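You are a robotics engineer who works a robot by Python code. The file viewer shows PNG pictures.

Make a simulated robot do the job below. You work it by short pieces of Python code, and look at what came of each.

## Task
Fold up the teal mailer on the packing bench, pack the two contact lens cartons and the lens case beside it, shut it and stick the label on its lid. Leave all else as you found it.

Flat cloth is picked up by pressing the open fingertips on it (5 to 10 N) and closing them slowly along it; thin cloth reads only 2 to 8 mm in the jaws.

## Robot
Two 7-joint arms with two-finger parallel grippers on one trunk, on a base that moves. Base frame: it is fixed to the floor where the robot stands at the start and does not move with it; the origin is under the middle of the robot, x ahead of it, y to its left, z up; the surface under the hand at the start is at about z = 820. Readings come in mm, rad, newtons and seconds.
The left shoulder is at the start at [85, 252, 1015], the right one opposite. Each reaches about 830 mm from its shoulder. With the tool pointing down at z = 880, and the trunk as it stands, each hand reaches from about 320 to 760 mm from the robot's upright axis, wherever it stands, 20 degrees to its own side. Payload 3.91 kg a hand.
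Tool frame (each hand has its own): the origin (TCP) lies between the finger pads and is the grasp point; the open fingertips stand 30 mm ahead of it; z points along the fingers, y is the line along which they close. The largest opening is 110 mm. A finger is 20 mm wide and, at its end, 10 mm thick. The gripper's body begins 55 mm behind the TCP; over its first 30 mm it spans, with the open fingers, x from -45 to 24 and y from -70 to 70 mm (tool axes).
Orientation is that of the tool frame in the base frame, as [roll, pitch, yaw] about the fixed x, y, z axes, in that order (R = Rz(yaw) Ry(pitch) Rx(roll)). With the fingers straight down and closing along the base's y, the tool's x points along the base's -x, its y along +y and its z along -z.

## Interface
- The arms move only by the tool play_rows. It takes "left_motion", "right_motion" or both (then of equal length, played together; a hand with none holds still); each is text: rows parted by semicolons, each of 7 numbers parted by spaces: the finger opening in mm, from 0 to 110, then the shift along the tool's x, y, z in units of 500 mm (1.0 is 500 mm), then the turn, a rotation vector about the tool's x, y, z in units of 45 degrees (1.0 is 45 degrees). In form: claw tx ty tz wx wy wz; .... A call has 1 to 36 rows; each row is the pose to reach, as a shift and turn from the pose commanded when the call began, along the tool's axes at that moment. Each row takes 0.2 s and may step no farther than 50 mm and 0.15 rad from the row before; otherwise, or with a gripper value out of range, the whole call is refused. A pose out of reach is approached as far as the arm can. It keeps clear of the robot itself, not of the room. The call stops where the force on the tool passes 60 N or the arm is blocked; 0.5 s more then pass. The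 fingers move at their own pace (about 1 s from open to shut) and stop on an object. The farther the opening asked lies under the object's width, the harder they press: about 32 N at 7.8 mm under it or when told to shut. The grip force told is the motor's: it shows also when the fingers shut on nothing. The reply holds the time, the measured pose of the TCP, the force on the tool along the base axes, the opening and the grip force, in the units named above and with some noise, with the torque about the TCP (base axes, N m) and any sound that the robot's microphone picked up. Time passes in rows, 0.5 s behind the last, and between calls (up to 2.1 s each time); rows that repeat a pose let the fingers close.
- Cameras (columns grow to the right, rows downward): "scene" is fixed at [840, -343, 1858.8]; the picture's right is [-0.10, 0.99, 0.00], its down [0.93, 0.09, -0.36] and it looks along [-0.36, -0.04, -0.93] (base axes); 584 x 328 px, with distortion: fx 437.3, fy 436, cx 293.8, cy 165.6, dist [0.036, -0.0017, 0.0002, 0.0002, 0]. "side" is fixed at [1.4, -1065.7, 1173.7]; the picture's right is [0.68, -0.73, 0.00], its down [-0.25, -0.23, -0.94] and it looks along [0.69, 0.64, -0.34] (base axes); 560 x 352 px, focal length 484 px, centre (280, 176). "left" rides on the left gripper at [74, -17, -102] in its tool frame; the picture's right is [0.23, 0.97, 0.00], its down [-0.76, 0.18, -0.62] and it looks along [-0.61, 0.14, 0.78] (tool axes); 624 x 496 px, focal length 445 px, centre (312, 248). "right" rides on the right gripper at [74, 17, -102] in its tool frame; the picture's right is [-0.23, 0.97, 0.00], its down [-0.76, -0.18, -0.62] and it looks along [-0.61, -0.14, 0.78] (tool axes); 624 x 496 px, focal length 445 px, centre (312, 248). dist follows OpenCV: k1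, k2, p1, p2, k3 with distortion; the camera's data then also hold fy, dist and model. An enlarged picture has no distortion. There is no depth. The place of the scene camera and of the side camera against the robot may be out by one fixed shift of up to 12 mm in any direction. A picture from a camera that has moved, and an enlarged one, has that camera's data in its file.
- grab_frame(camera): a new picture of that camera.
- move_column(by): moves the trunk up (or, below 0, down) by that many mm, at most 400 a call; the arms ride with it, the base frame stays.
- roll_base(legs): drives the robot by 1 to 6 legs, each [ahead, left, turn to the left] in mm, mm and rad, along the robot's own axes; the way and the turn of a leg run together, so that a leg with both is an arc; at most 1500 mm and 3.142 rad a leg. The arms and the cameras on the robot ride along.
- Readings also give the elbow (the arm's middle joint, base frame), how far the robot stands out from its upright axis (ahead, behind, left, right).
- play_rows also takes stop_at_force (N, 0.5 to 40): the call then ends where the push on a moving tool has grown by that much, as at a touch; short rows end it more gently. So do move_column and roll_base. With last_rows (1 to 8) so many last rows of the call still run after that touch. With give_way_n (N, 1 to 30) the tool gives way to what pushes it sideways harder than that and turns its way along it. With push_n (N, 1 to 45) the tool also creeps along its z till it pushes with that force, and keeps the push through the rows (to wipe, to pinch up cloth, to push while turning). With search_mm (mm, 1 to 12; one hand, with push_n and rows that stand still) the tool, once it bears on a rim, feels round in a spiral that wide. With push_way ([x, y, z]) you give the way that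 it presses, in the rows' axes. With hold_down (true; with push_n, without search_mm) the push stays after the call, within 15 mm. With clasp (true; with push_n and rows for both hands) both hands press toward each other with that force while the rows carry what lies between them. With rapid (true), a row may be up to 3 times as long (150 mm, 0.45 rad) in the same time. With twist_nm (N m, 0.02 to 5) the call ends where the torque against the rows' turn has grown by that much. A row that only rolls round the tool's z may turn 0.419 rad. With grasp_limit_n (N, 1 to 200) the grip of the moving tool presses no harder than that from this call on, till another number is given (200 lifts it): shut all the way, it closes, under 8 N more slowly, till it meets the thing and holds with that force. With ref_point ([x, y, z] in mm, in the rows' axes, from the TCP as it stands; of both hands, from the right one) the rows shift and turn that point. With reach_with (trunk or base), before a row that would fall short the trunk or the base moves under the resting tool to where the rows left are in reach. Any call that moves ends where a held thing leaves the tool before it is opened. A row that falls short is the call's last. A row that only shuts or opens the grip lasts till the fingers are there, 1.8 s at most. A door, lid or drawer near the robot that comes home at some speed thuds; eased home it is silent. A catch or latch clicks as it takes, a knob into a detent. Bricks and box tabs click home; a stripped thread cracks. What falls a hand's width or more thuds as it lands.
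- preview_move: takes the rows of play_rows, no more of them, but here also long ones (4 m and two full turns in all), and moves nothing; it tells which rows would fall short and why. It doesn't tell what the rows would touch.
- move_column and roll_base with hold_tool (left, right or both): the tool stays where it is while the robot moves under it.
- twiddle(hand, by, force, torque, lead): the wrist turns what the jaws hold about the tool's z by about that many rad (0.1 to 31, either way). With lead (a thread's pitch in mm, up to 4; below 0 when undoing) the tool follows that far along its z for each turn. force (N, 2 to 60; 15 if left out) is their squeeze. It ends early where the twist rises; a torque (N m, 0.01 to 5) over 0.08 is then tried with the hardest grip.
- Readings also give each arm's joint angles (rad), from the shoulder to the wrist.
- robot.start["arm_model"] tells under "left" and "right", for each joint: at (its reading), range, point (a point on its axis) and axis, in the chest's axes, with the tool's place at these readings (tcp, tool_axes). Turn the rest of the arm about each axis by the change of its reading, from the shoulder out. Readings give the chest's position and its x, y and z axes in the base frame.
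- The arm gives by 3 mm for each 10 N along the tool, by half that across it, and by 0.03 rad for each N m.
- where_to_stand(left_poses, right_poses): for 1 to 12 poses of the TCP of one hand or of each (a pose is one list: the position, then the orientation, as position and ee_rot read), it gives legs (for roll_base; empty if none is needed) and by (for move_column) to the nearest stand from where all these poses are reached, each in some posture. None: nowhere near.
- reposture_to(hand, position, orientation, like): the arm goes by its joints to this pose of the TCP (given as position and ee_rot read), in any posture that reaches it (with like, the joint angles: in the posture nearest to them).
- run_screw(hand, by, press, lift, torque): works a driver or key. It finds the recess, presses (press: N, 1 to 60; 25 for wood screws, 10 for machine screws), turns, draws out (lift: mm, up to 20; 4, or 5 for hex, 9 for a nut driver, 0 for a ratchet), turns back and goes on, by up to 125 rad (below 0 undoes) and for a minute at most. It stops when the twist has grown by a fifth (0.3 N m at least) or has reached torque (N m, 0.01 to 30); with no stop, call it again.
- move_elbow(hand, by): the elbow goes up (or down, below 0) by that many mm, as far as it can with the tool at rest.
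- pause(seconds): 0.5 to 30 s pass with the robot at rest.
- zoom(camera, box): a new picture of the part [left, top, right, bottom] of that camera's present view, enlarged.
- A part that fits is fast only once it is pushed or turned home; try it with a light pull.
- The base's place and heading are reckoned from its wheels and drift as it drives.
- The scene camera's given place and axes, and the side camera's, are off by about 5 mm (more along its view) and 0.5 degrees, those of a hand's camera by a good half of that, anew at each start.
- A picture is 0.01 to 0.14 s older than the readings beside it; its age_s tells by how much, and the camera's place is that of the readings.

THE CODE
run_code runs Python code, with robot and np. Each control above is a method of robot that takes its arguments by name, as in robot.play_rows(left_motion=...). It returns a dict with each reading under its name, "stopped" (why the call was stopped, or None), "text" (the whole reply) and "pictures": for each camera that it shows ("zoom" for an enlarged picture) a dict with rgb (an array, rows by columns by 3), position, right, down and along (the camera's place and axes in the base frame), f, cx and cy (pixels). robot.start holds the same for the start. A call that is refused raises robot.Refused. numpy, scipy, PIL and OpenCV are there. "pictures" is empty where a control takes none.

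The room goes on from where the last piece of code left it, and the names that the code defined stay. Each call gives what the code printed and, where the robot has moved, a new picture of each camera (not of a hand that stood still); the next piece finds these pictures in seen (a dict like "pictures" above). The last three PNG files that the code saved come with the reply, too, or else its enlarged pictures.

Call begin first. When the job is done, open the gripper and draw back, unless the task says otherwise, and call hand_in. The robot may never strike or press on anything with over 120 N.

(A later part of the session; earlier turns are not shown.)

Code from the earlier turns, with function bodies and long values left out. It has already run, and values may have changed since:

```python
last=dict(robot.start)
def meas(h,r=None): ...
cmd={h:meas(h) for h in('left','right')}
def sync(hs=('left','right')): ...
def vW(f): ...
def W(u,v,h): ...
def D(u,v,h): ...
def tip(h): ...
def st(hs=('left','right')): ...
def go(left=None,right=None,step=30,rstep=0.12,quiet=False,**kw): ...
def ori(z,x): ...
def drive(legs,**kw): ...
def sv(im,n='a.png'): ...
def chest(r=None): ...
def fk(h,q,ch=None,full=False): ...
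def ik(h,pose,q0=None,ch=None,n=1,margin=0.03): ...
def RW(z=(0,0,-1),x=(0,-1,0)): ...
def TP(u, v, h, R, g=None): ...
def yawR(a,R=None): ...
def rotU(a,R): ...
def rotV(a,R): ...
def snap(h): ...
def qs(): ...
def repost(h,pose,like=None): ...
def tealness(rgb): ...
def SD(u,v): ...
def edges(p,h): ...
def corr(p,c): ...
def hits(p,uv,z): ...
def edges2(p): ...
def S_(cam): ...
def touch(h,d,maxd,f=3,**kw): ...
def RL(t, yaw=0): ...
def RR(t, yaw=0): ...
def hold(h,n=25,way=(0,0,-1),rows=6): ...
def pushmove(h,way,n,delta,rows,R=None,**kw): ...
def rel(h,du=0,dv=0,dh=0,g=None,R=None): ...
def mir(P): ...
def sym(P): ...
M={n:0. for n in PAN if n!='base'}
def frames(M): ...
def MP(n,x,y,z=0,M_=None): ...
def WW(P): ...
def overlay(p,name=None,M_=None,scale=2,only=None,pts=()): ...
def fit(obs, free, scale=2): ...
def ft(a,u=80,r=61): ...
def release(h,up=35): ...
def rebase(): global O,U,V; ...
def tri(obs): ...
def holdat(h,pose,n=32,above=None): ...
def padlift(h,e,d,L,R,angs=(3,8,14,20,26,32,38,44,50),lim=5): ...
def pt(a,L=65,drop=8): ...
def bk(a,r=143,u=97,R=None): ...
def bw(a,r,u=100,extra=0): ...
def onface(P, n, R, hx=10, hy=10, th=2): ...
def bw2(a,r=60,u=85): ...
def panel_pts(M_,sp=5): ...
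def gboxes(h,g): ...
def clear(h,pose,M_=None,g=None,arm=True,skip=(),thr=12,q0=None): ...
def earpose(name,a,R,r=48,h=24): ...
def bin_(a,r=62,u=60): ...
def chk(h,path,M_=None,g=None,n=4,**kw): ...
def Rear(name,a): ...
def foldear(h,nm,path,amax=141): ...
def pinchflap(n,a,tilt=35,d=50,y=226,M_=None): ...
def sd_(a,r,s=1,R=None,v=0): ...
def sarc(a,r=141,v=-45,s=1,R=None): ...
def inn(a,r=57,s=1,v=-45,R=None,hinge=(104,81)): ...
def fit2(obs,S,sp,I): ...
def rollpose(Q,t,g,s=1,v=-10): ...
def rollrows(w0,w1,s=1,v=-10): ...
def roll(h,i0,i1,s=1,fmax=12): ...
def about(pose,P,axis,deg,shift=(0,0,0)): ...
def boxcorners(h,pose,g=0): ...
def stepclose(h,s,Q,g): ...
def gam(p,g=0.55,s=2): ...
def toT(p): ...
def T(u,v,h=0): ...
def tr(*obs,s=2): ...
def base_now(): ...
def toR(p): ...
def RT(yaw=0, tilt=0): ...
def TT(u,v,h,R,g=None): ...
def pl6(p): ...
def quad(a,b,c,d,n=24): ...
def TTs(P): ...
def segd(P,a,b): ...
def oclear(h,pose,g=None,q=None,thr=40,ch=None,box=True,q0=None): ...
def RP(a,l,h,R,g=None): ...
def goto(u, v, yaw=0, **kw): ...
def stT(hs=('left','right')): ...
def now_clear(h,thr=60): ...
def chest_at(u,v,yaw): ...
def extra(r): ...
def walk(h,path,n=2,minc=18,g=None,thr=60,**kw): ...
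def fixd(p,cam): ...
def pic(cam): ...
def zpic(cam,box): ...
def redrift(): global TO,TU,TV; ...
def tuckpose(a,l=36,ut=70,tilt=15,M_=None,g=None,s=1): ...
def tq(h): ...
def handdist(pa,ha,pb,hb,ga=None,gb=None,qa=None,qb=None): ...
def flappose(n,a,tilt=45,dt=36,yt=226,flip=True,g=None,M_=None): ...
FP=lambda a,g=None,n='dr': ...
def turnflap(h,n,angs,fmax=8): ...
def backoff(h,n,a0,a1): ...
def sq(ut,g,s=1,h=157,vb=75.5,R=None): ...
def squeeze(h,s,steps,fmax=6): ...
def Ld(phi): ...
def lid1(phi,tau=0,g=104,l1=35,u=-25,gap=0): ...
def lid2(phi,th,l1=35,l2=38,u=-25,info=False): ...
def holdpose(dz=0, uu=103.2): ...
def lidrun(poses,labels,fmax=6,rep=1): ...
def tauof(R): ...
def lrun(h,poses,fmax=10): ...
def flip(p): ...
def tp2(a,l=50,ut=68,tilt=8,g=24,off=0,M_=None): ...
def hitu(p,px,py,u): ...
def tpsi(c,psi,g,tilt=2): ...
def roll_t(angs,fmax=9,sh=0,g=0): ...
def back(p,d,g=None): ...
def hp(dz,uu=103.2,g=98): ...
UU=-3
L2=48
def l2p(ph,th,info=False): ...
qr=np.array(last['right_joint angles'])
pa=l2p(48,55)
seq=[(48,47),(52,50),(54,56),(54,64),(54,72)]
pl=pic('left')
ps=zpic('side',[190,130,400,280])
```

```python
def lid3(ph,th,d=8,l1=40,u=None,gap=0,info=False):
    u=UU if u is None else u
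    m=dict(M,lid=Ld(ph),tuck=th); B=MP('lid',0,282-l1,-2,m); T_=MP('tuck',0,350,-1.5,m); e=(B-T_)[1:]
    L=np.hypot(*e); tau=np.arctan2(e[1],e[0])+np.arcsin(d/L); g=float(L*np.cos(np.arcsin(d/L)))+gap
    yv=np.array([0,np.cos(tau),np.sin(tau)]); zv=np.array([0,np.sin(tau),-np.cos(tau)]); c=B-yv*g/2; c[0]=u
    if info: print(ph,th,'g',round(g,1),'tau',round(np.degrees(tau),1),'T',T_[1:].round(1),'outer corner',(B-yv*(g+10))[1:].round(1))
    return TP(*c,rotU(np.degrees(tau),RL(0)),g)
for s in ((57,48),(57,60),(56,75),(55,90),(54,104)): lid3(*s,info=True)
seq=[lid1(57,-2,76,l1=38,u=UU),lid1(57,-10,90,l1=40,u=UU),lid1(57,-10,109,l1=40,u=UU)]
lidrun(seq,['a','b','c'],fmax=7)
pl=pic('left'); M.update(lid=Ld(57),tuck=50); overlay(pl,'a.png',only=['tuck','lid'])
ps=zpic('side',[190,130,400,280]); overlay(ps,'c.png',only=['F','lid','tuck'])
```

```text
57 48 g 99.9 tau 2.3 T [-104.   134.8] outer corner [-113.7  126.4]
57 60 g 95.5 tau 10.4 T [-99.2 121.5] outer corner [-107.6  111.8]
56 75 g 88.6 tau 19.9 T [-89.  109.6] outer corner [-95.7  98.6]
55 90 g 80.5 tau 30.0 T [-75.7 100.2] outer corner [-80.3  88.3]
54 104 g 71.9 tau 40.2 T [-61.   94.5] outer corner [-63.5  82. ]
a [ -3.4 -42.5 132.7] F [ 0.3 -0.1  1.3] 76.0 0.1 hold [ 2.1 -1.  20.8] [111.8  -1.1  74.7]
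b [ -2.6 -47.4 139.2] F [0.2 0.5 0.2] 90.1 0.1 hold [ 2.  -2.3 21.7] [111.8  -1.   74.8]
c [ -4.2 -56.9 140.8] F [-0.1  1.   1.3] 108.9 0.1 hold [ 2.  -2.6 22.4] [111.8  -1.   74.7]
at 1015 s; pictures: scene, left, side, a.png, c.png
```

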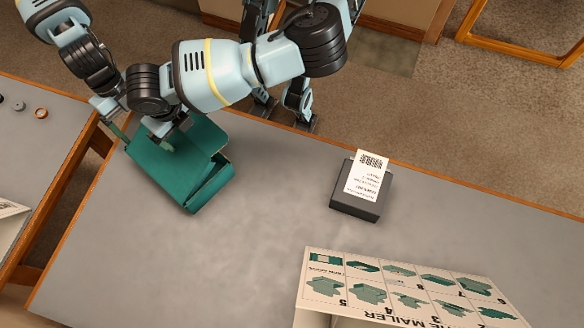

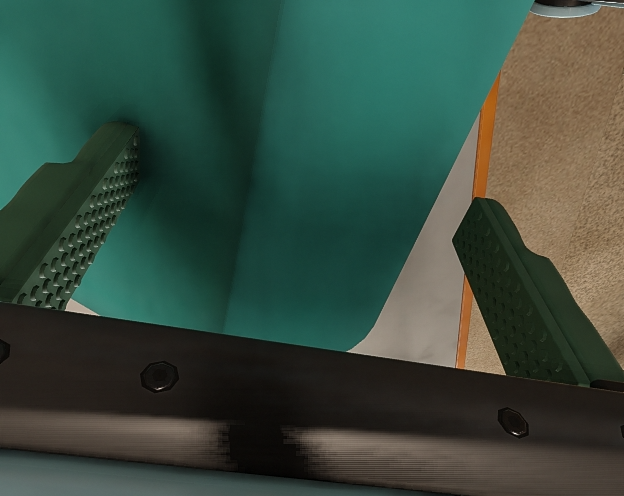

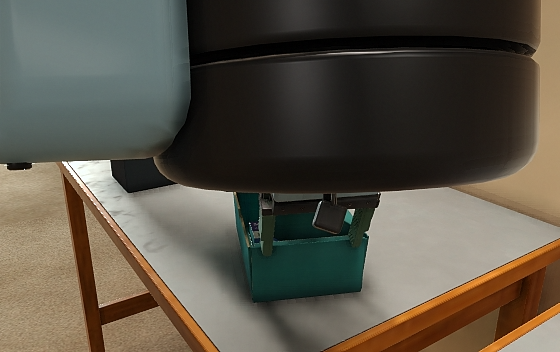

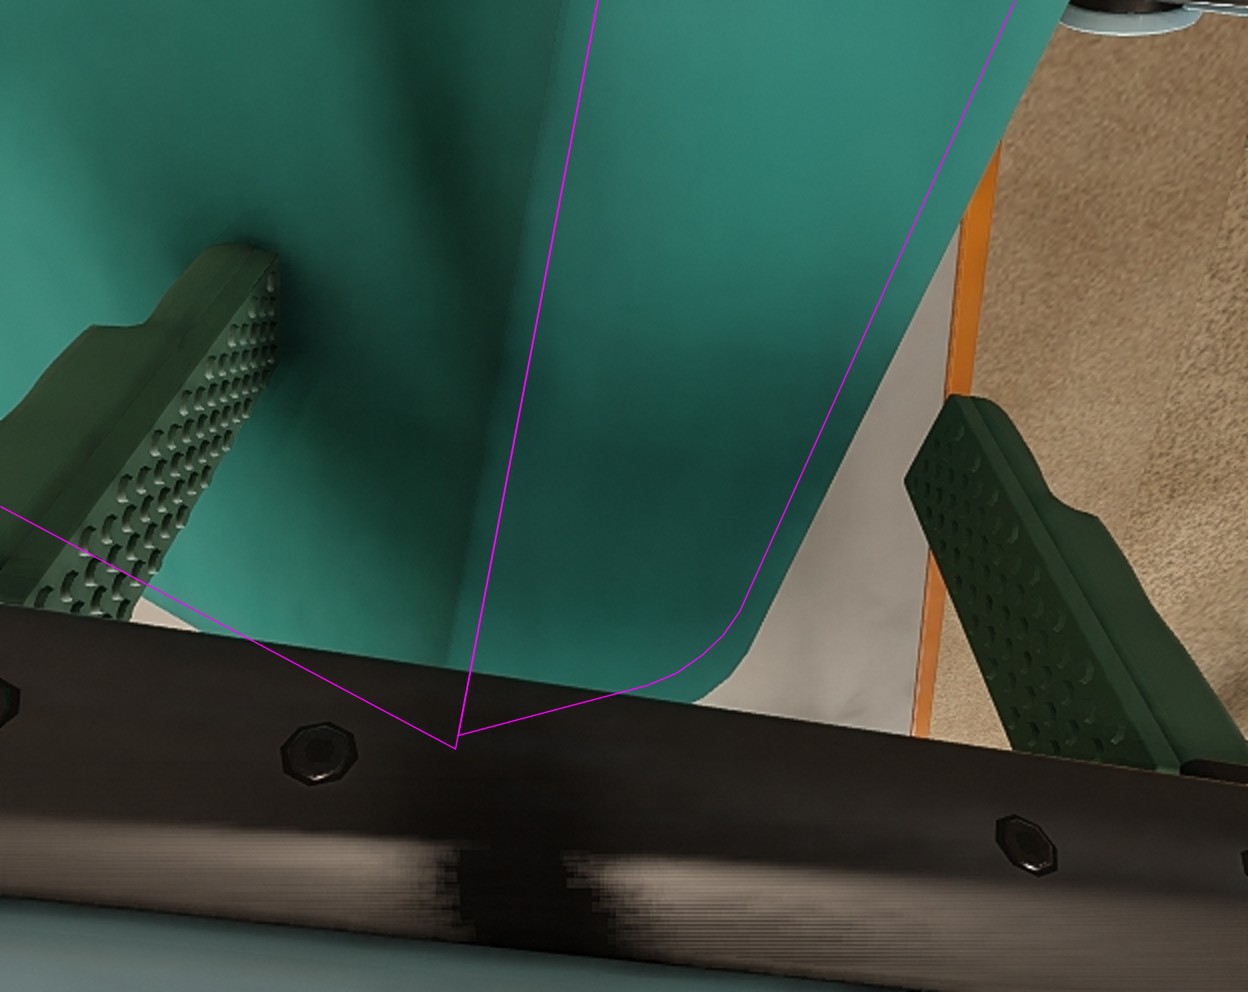

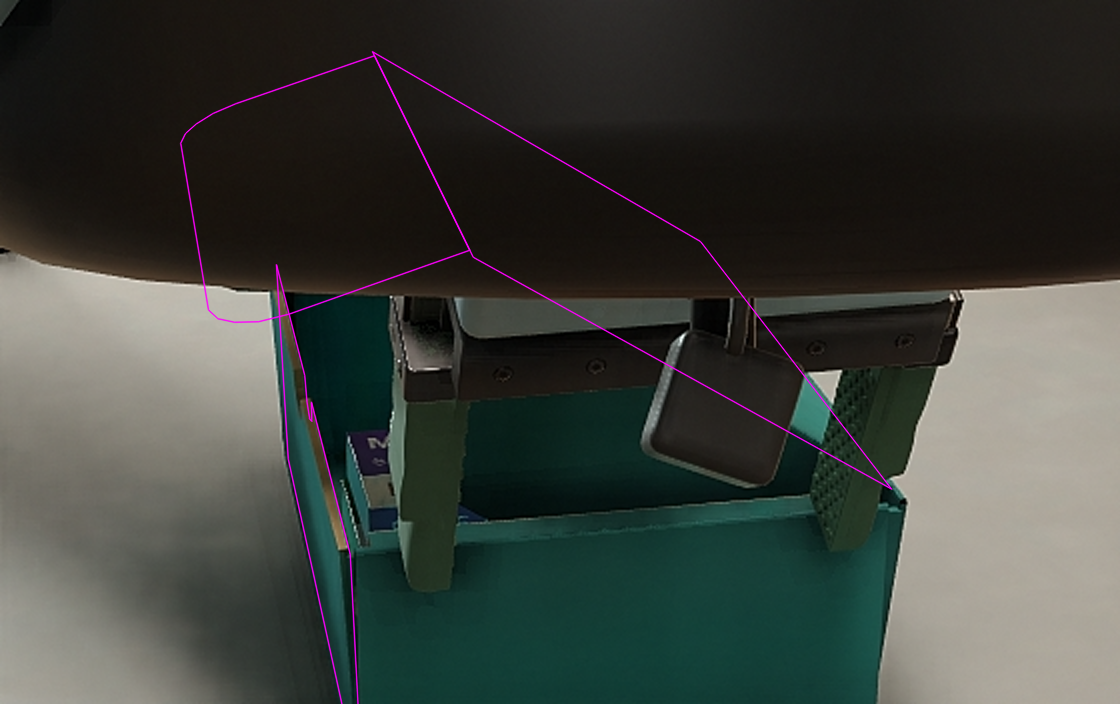

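```python
seq=[(58,48,4,9),(58,48,4,0),(58,56,4,0),(58,64,5,0),(57,72,6,0),(56,80,7,0)]
lidrun([lid3(a,b,d=c,gap=g) for a,b,c,g in seq],seq,fmax=7)
pl=pic('left'); M.update(lid=Ld(56),tuck=80); overlay(pl,'a.png',only=['tuck','lid'])
ps=zpic('side',[190,130,400,280]); overlay(ps,'c.png',only=['F','lid','tuck'])
```

```text
(58, 48, 4, 9) [ -3.5 -58.7 129.2] F [-0.8 -0.3  0.6] 108.9 0.2 hold [ 2.4 -2.2 21.5] [111.9  -1.   74.7]
(58, 48, 4, 0) [ -3.5 -55.2 130.5] F [0.  0.  0.8] 100.2 0.4 hold [ 2.4 -1.5 21.9] [111.9  -1.   74.7]
(58, 56, 4, 0) [ -4.5 -53.3 125.1] F [ 1.2 -0.1  1.5] 97.4 0.7 hold [ 2.5 -0.7 22.3] [111.9  -1.   74.7]
(58, 64, 5, 0) [ -3.9 -50.2 119. ] F [-2.1 -1.9  2. ] 94.2 1.8 hold [ 3.  -2.1 22.8] [111.7  -0.7  74.5]
  >> ['stopped in row 2 (left hand): the held thing left the tool; the commanded pose is now the measured one']
STOPPED stopped in row 2 (left hand): the held thing left the tool; the commanded pose is now the measured one
(57, 72, 6, 0) [ -2.6 -45.5 120.3] F [ 1.1 -0.1  2.1] 91.4 2.5 hold [0.4 0.8 1.8] [112.6   0.3  75.4]
at 1021 s; pictures: scene, left, side, a.png, c.png
```

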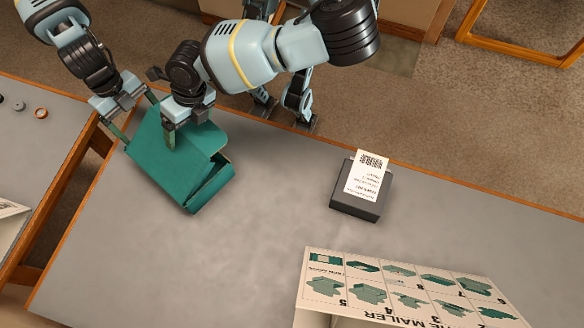

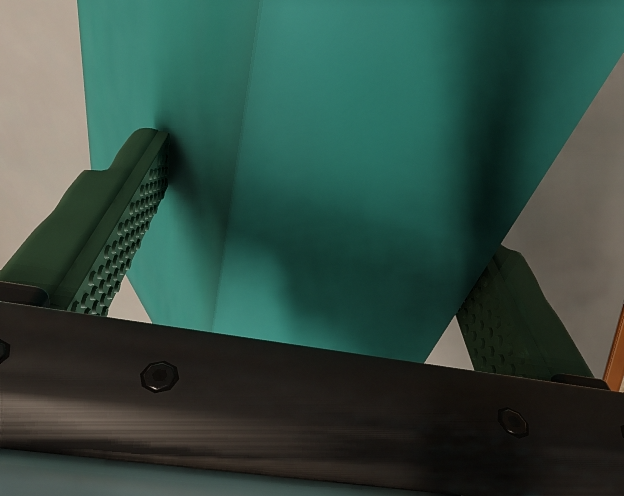

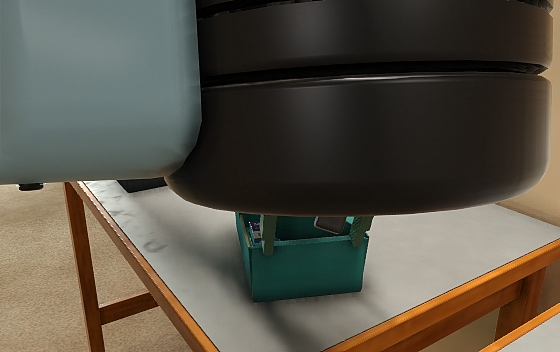

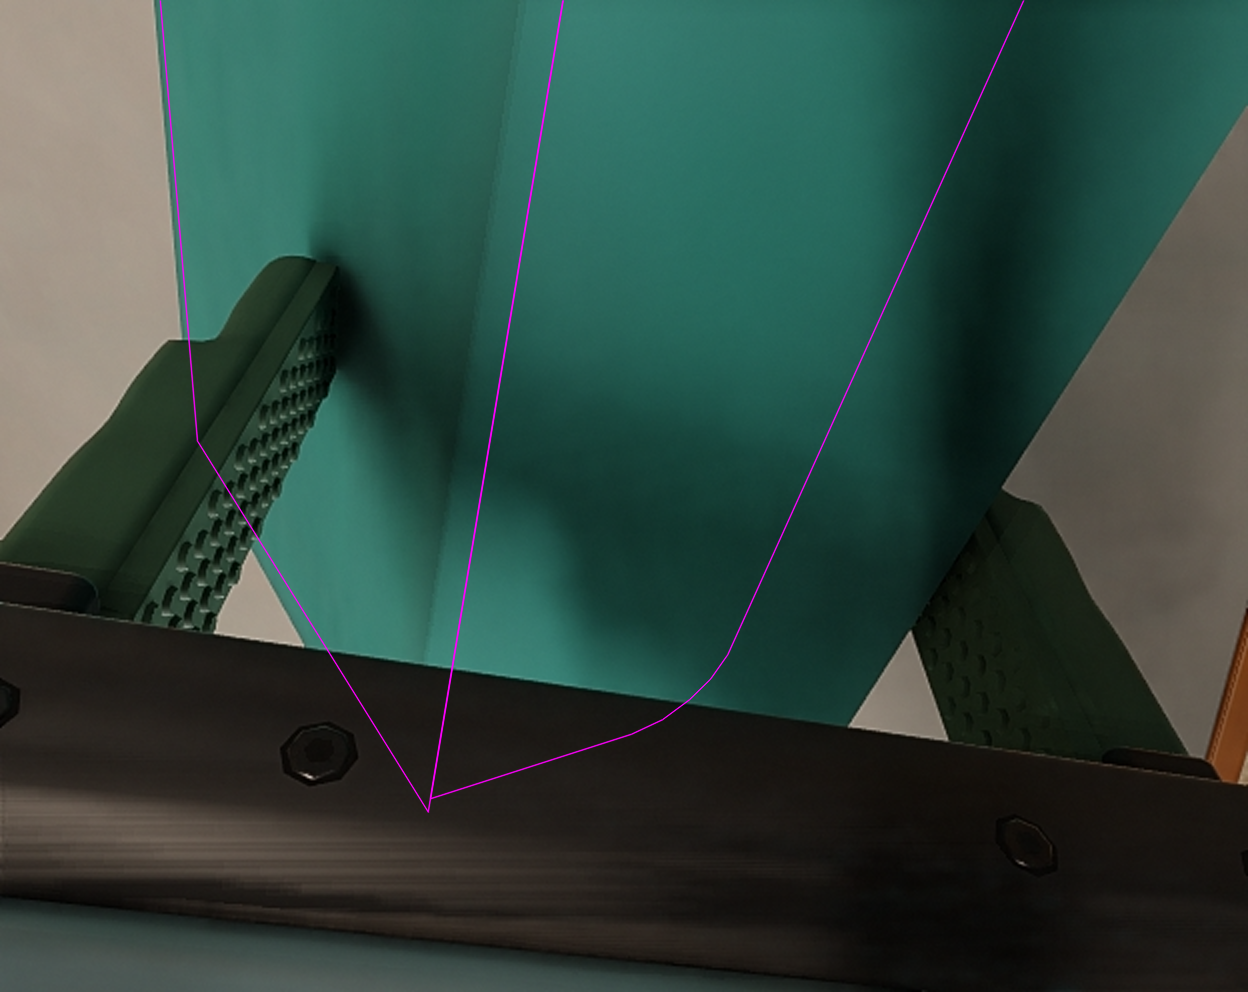

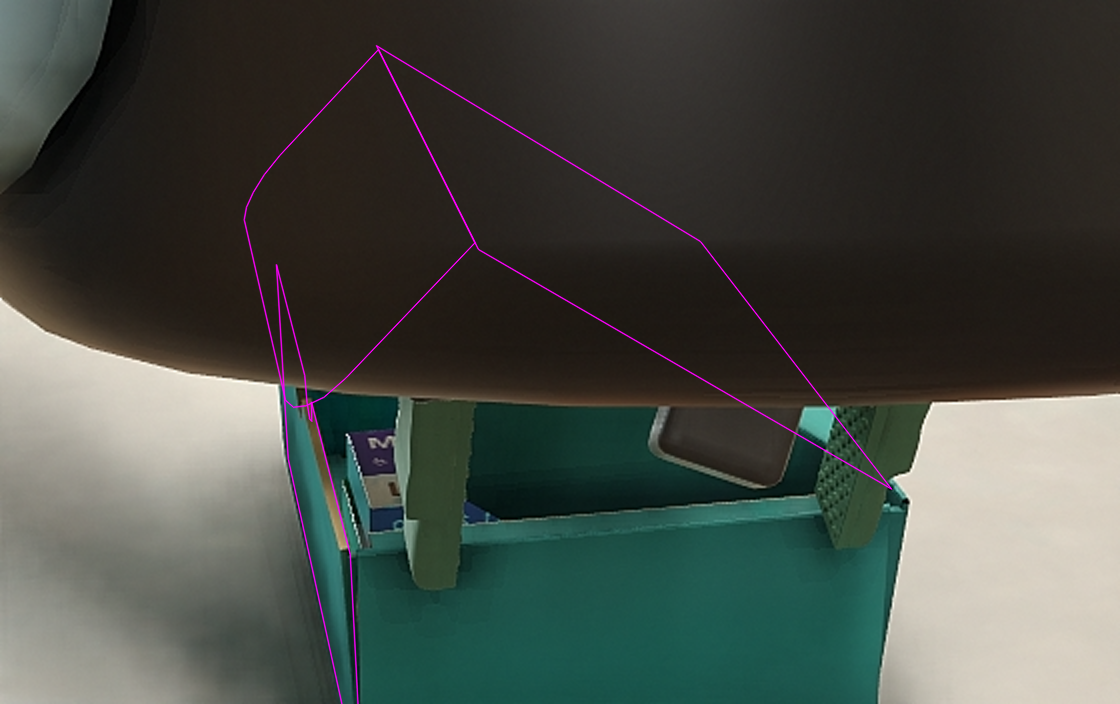

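```python
sync(); print(np.round(last['right_joint angles'],2), toT(last['right_elbow']).round(), last['chest position'])
p=cmd['left']; yv=p[1][:,1]*np.sign(vW(p[1][:,1])[1])
q=(p[0]-yv*5,p[1],109)
lrun('left',[q,back(q,20),back(q,60)],fmax=6)
for dz in (4,3,3):
    r=go(right=[rel('right',0,0,-dz)]*3,step=3,quiet=True); print(tip('right').round(1),vW(last['right_force']).round(1),vW(last['right_ft_torque']).round(2))
    if last['right_force'][2]>15 or r['stopped']: break
pl=pic('left'); M.update(lid=Ld(46),tuck=40); overlay(pl,'a.png',only=['tuck','lid','F'])
```

```text
[ 2.09  0.56 -1.84  1.66 -1.42  0.92  2.88] [218. -94. 345.] [-31.7, -503.3, 1160.2]
[ -3.7 -52.5 116.3] tau 17.3 F [ 0.3 -0.1  0.9] 109.0 [ 2.46  0.33 -2.13  1.81 -1.53  0.97 -0.41] | other [1.1 1.2 2.9]
[ -3.4 -57.8 137.4] tau 17.3 F [0.1 0.3 0.4] 108.9 [ 2.49  0.35 -2.11  1.83 -1.5   1.   -0.42] | other [-0.2 -0.2  4.4]
[ -2.8 -69.7 173.7] tau 17.3 F [-0.1  0.   0.4] 108.9 [ 2.56  0.38 -2.06  1.87 -1.44  1.06 -0.44] | other [ 0.5 -0.4  3.4]
[111.9   0.2  75.2] [ 0.5 -0.9  9.5] [-0.11  0.16  0.04]
[111.9   0.3  75.3] [ 3.1 -3.6 15. ] [-0.16  0.17  0.06]
[111.8   0.3  75.3] [ 3.  -3.9 19.7] [-0.18  0.28  0.01]
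at 1027 s; pictures: scene, left, side, a.png
```

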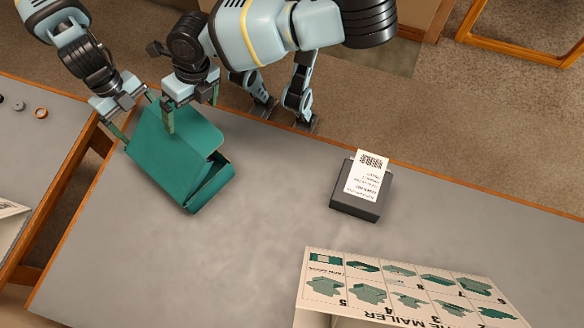

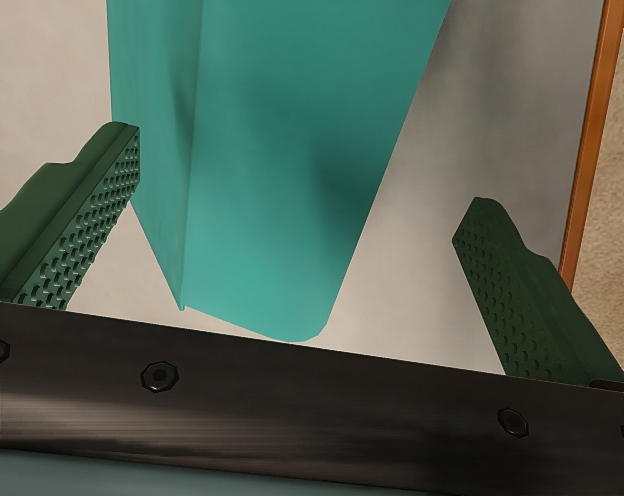

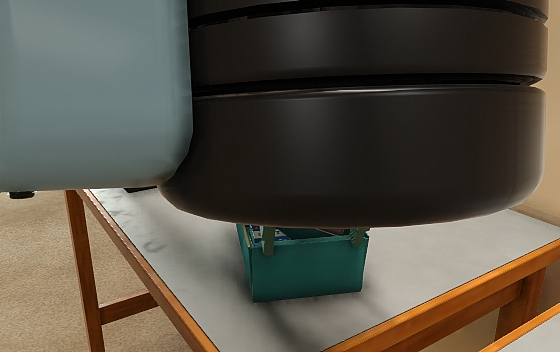

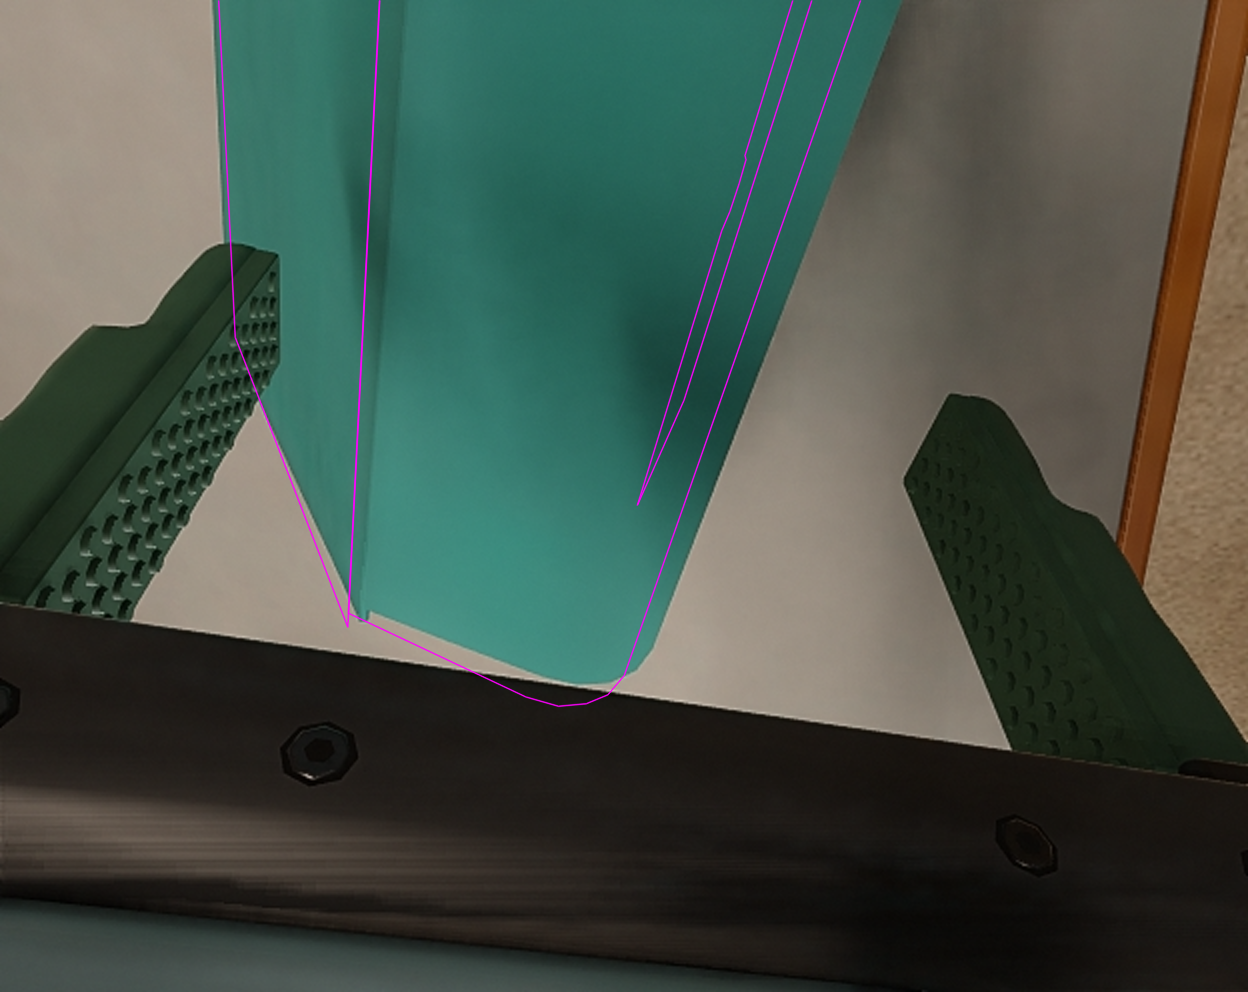

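```python
M.update(lid=Ld(48),tuck=42)
cr=MP('lid',0,282,-1); print(cr)
def tside(cr,psi,ut=66,l=45,g=24,tilt=4):
    a=np.radians(psi); c=np.array([-ut,cr[1]-l*np.sin(a),cr[2]+l*np.cos(a)]); return tpsi(c,psi,g,tilt)
pre=tside(cr,90,ut=118,g=30)
path=[TP(-40,-75,240,RL(5),60),TP(-140,-70,240,ori(D(0.75,0.1,-0.65),D(0.3,0.7,0.6)),40),pre]
walk('left',path,n=2,minc=15)
pl=pic('left'); overlay(pl,'a.png',only=['tuck','dl','lid','F'])
```

```text
[  0.         -24.74150208 168.38090351]
[-244.  130.  207.] elbow [-547.   -3.  481.] [-0.3  0.2 -0.8] [(35, 'tipA', 'box')]
[-262.  137.  241.] elbow [-545.   -3.  480.] [ 1.1 -0.1  1.1] []
[-307.  156.  238.] elbow [-615.  -13.  435.] [-0.1  0.3  0.6] []
[-349.  180.  239.] elbow [-671.  -31.  392.] [-0.2 -0.6  0.1] []
[-341.  174.  203.] elbow [-661.  -21.  339.] [-0.4 -0.6  0.4] [(46, 'tipB', 'box')]
[-332.  171.  167.] elbow [-652.  -19.  282.] [-0.2  0.6 -0.2] [(29, 'tipA', 'box')]
at 1036 s; pictures: scene, left, side, a.png
```

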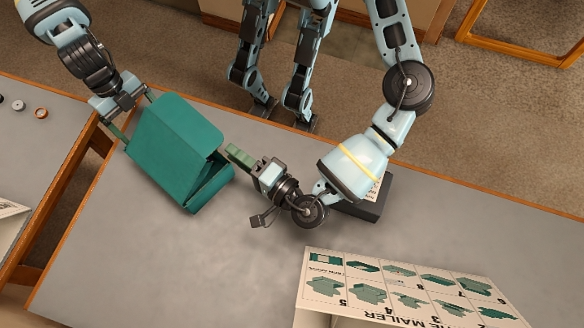

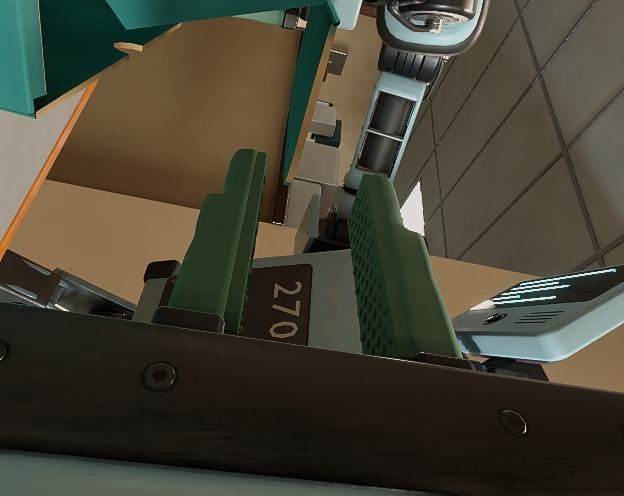

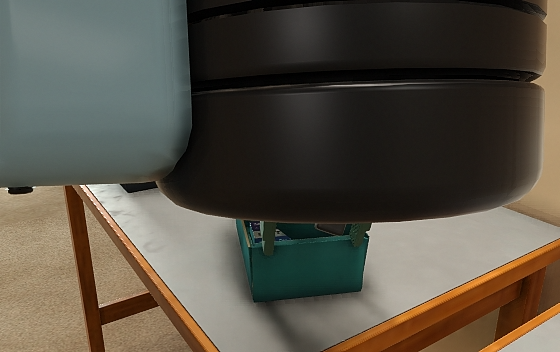

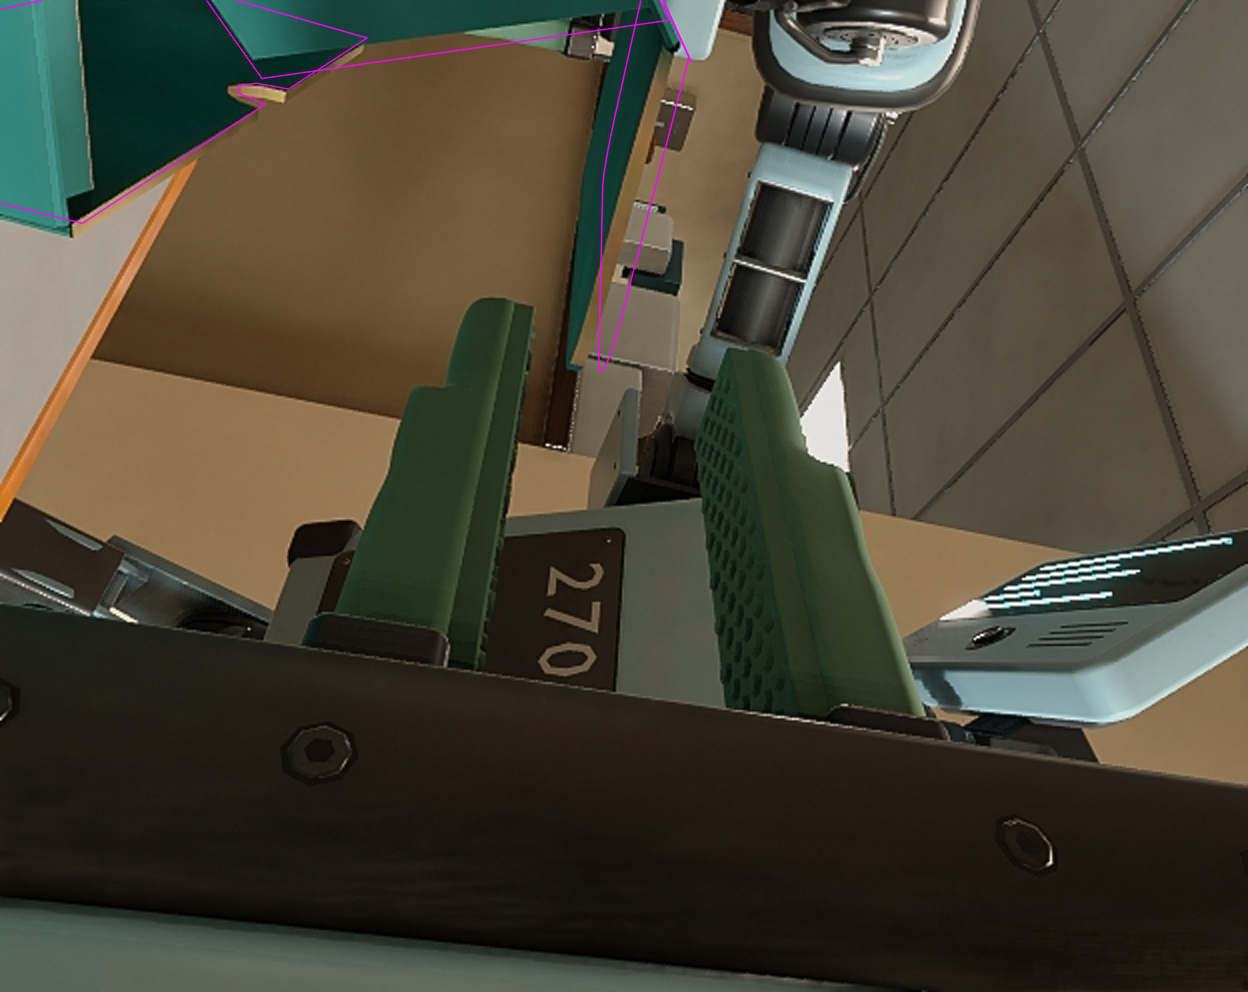

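```python
cr=hitu(pl,664,52,-92.5); tt=hitu(pl,578,368,-80); al=tt-cr; psi=np.degrees(np.arctan2(-al[1],al[2])); print(cr.round(1),tt.round(1),psi)
print('front wall top corner',hitu(pl,76,228,-105.5).round(1),MP('F',-106,-143.5,-1).round(1))
HG=np.array([0,75.,77.5]); e=cr-HG; LL=np.hypot(e[1],e[2]); ph0=np.degrees(np.arctan2(-e[1],e[2])); print('L',LL,'phi',ph0,'theta',psi-ph0)
def crease(ph,L=None): a=np.radians(ph); return HG+(L or LL)*np.array([0,-np.sin(a),np.cos(a)])
for tilt in (0,-6,-12):
    print('tilt',tilt); q=np.array(last['left_joint angles'])
    for ph,th,ut in ((ph0,psi-ph0,118),(ph0,psi-ph0,76),(50,70,76),(52,100,76),(60,100,76),(66,100,76),(66,100,112)):
        p=tside(crease(ph),ph+th,ut=ut,l=41,g=2,tilt=tilt); s=ik('left',p[:2],q0=q)
        if not s: print('noIK'); continue
        q=s[0][0]; m=dict(M,lid=Ld(ph),tuck=th)
        print('  ',round(ph),round(th),np.round(q,2),oclear('left',p,q=q,thr=70,box=False)[:3],clear('left',p,m,q0=q,thr=8,skip=(('tip','tuck'),('fin','tuck')))[:3])
```

```text
[-92.5 -25.7 163.5] [-80.  -91.1 162.8] 90.6616452996295
front wall top corner [-105.5  -72.6   74.4] [-105.4  -72.5   75.3]
L 132.42762980320822 phi 49.486080087355504 theta 41.175565212273995
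tilt 0
   49 41 [ 1.82  0.7  -1.81  1.02  0.09  1.53 -0.39] [(50, 'fore', 'card'), (66, 'fore', 'disp')] []
   49 41 [ 1.83  0.7  -1.81  1.15  0.09  1.39 -0.4 ] [] []
   50 70 [ 1.73  0.67 -1.7   1.07  0.01  1.42 -0.89] [(55, 'fore', 'disp'), (68, 'fore', 'card')] []
   52 100 [ 1.65  0.59 -1.58  0.93 -0.09  1.49 -1.43] [(43, 'fore', 'disp'), (55, 'fore', 'card')] [(-1.9, 'tipB', 'dl'), (4.8, 'finB', 'dl')]
   60 100 [ 1.61  0.59 -1.56  0.91 -0.11  1.5  -1.59] [(29, 'fore', 'disp'), (50, 'fore', 'card')] [(-2.0, 'tipB', 'dl'), (4.8, 'finB', 'dl')]
   66 100 [ 1.58  0.57 -1.54  0.88 -0.13  1.51 -1.71] [(20, 'fore', 'disp'), (45, 'fore', 'card'), (61, 'fore', 'foot')] [(-2.5, 'finB', 'spl'), (-2.0, 'tipB', 'dl'), (-1.8, 'finB', 'Il')]
   66 100 [ 1.59  0.55 -1.54  0.73 -0.13  1.64 -1.72] [(10, 'fore', 'disp'), (15, 'fore', 'card'), (42, 'fore', 'foot')] [(1.9, 'tipB', 'Sl'), (2.7, 'tipB', 'spl'), (3.7, 'tipA', 'spl')]
tilt -6
   49 41 [ 1.82  0.61 -1.82  0.86  0.07  1.69 -0.38] [(37, 'fore', 'card')] []
   49 41 [ 1.83  0.62 -1.82  1.01  0.07  1.55 -0.39] [] []
   50 70 [ 1.77  0.6  -1.73  0.97 -0.04  1.53 -0.87] [(66, 'fore', 'card')] []
   52 100 [ 1.71  0.58 -1.62  0.91 -0.15  1.51 -1.4 ] [(61, 'fore', 'card'), (63, 'fore', 'disp')] [(-2.5, 'tipB', 'dl'), (3.5, 'finB', 'dl')]
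   60 100 [ 1.67  0.59 -1.6   0.93 -0.18  1.49 -1.56] [(48, 'fore', 'disp'), (57, 'fore', 'card')] [(-2.5, 'tipB', 'dl'), (3.5, 'finB', 'dl')]
   66 100 [ 1.64  0.59 -1.58  0.92 -0.2   1.48 -1.68] [(37, 'fore', 'disp'), (53, 'fore', 'card')] [(-2.5, 'tipB', 'dl'), (-0.1, 'finB', 'spl'), (0.8, 'finB', 'Il')]
   66 100 [ 1.64  0.57 -1.58  0.78 -0.2   1.6  -1.7 ] [(23, 'fore', 'card'), (29, 'fore', 'disp'), (63, 'fore', 'foot')] [(2.9, 'tipB', 'Sl'), (3.7, 'tipB', 'spl'), (4.5, 'tipA', 'Sl')]
tilt -12
   49 41 [ 1.81  0.49 -1.82  0.66  0.05  1.87 -0.38] [(31, 'fore', 'card')] []
   49 41 [ 1.82  0.52 -1.82  0.85  0.05  1.71 -0.38] [(68, 'fore', 'card')] []
   50 70 [ 1.8   0.53 -1.75  0.86 -0.09  1.64 -0.86] [(69, 'fore', 'card')] []
   52 100 [ 1.76  0.56 -1.66  0.9  -0.21  1.53 -1.38] [(69, 'fore', 'card')] [(-2.5, 'tipB', 'dl'), (1.5, 'finB', 'dl')]
   60 100 [ 1.72  0.59 -1.64  0.94 -0.24  1.48 -1.53] [(66, 'fore', 'card'), (68, 'fore', 'disp')] [(-2.5, 'tipB', 'dl'), (1.5, 'finB', 'dl')]
   66 100 [ 1.69  0.6  -1.62  0.96 -0.26  1.45 -1.64] [(56, 'fore', 'disp'), (63, 'fore', 'card')] [(-2.5, 'tipB', 'dl'), (1.5, 'finB', 'dl'), (2.2, 'finB', 'spl')]
   66 100 [ 1.69  0.59 -1.62  0.83 -0.26  1.57 -1.67] [(33, 'fore', 'card'), (49, 'fore', 'disp')] [(3.9, 'tipB', 'Sl'), (4.6, 'tipB', 'spl'), (5.3, 'tipA', 'Sl')]
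at 1036 s; pictures: none, as the robot has not moved
```

```python
TL=-8; LP=43
lrun('left',[tside(cr,psi,ut=108,l=LP,g=22,tilt=TL),tside(cr,psi,ut=76,l=LP,g=18,tilt=TL),tside(cr,psi,ut=75,l=LP,g=10,tilt=TL)],fmax=4)
pl=pic('left'); sv(gam(pl,0.7,2),'a.png')
print(oclear('left',meas('left'),q=np.array(last['left_joint angles']),thr=90,box=False))
```

```text
[-108.8  -70.4  163.3] tau -88.7 F [-0.9 -0.8  0.8] 22.4 [ 1.82  0.6  -1.81  0.88  0.05  1.7  -0.37] | other [ 4.3 -3.1 18.7]
[-77.6 -70.1 163.8] tau -87.9 F [ 0.4 -0.1 -0.5] 17.9 [ 1.82  0.6  -1.8   0.98  0.04  1.59 -0.37] | other [ 4.4 -4.2 21. ]
[-77.  -70.2 163.6] tau -87.4 F [-0.4 -0.4  0.2] 10.2 [ 1.84  0.6  -1.84  0.99  0.08  1.59 -0.38] | other [ 3.4 -4.5 19.6]
[(72, 'fore', 'card'), (85, 'fore', 'disp')]
at 1039 s; pictures: scene, left, side, a.png
```

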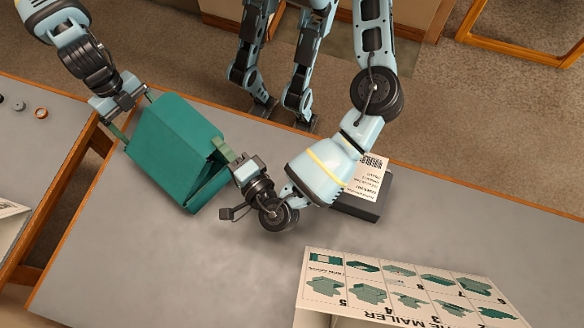

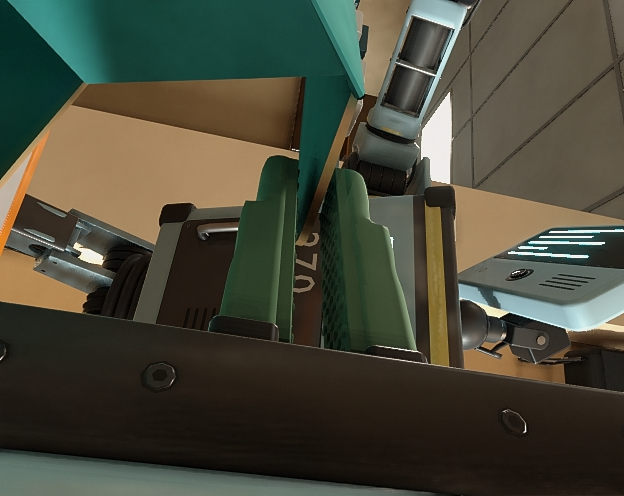

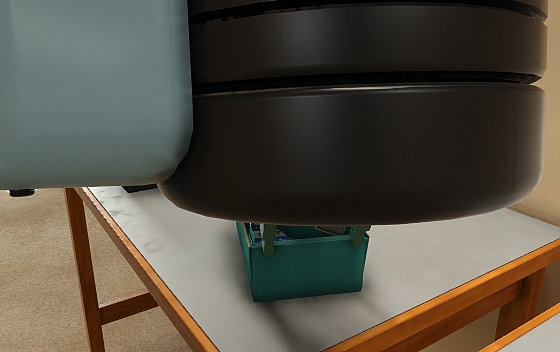

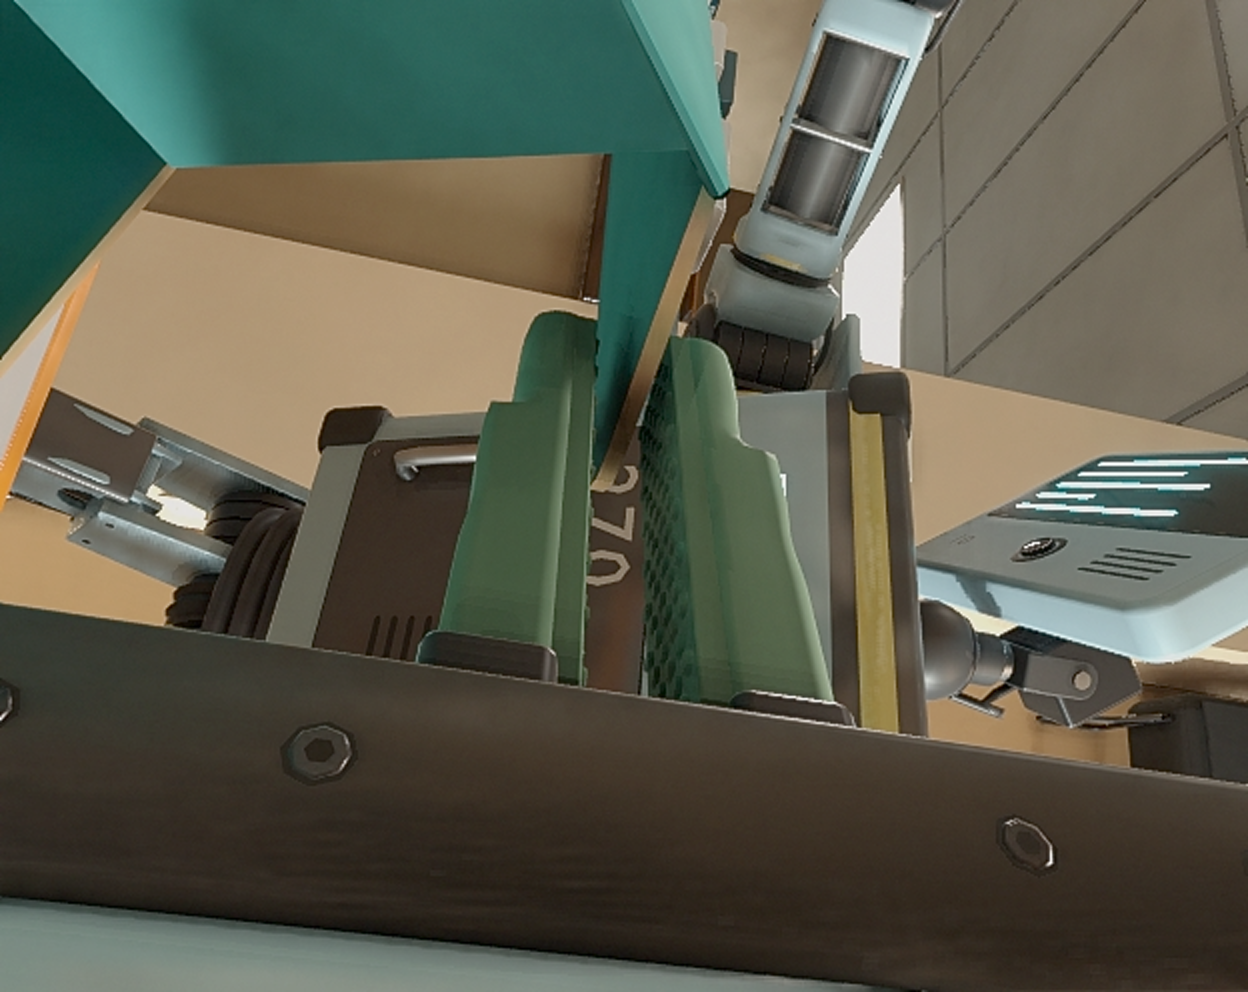

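```python
cr=hitu(pl,707,196,-92.5); print(cr.round(1))
p0=cmd['left']; go(left=[p0+(0,),p0+(0,)])
e=cr-HG; LL=np.hypot(e[1],e[2]); ph0=np.degrees(np.arctan2(-e[1],e[2])); th0=psi-ph0; print(LL,ph0,th0)
CR=(0,cr[1],cr[2])
def pin(ph,th,sh=0,g=0):
    a=np.radians(ph0)
    p=about(p0,CR,(1,0,0),th-th0,shift=(0,-np.sin(a)*sh,np.cos(a)*sh)); p=about(p,HG,(1,0,0),ph-ph0); return p+(g,)
def pinrun(seq,fmax=8):
    for s in seq:
        p=pin(*s); r=go(left=[p,p,p],step=6,rstep=0.06,quiet=True)
        F=vW(last['left_force']); a=np.radians(s[0])
        print(s,tip('left').round(1),'F',F.round(1),'axial',round(-F[1]*np.sin(a)+F[2]*np.cos(a),1),'shear',round(F[1]*np.cos(a)+F[2]*np.sin(a),1),'T',vW(last['left_ft_torque']).round(2),last['left_opening'],'| hold',vW(last['right_force']).round(1),oclear('left',meas('left'),q=np.array(last['left_joint angles']),thr=45,box=False))
        if r['stopped'] or np.linalg.norm(F)>fmax: return False
    return True
pinrun([(ph0,52),(ph0,63),(ph0,74),(ph0,85)])
pl=pic('left'); sv(gam(pl,0.7,2),'a.png')
```

```text
[-92.5 -27.2 164.4]
l tip [-75.6 -70.1 164.8] F [-0.3 -2.3  3. ] open 1.4 gf 32.1 err 2.4 0.007
134.14047633387963 49.64720666950356 41.01443863012594
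(np.float64(49.64720666950356), 52) [-76.  -69.5 155.3] F [-0.9 -0.   0.3] axial 0.2 shear 0.2 T [-0.06  0.   -0.03] 1.4 | hold [ 4.  -3.7 19.2] []
(np.float64(49.64720666950356), 63) [-75.8 -67.4 147.5] F [-2.5  1.  -1. ] axial -1.4 shear -0.1 T [-0.16  0.04  0.02] 1.4 | hold [ 4.6 -3.7 18.4] []
(np.float64(49.64720666950356), 74) [-76.1 -63.  140. ] F [-0.6  0.1 -0.1] axial -0.1 shear -0.0 T [-0.16 -0.05  0.02] 1.4 | hold [ 3.9 -3.9 20.7] []
(np.float64(49.64720666950356), 85) [-76.1 -57.8 133.4] F [-0.2  1.  -1. ] axial -1.4 shear -0.1 T [-0.26  0.05  0.01] 1.5 | hold [ 2.7 -3.9 19.3] []
at 1045 s; pictures: scene, left, side, a.png
```

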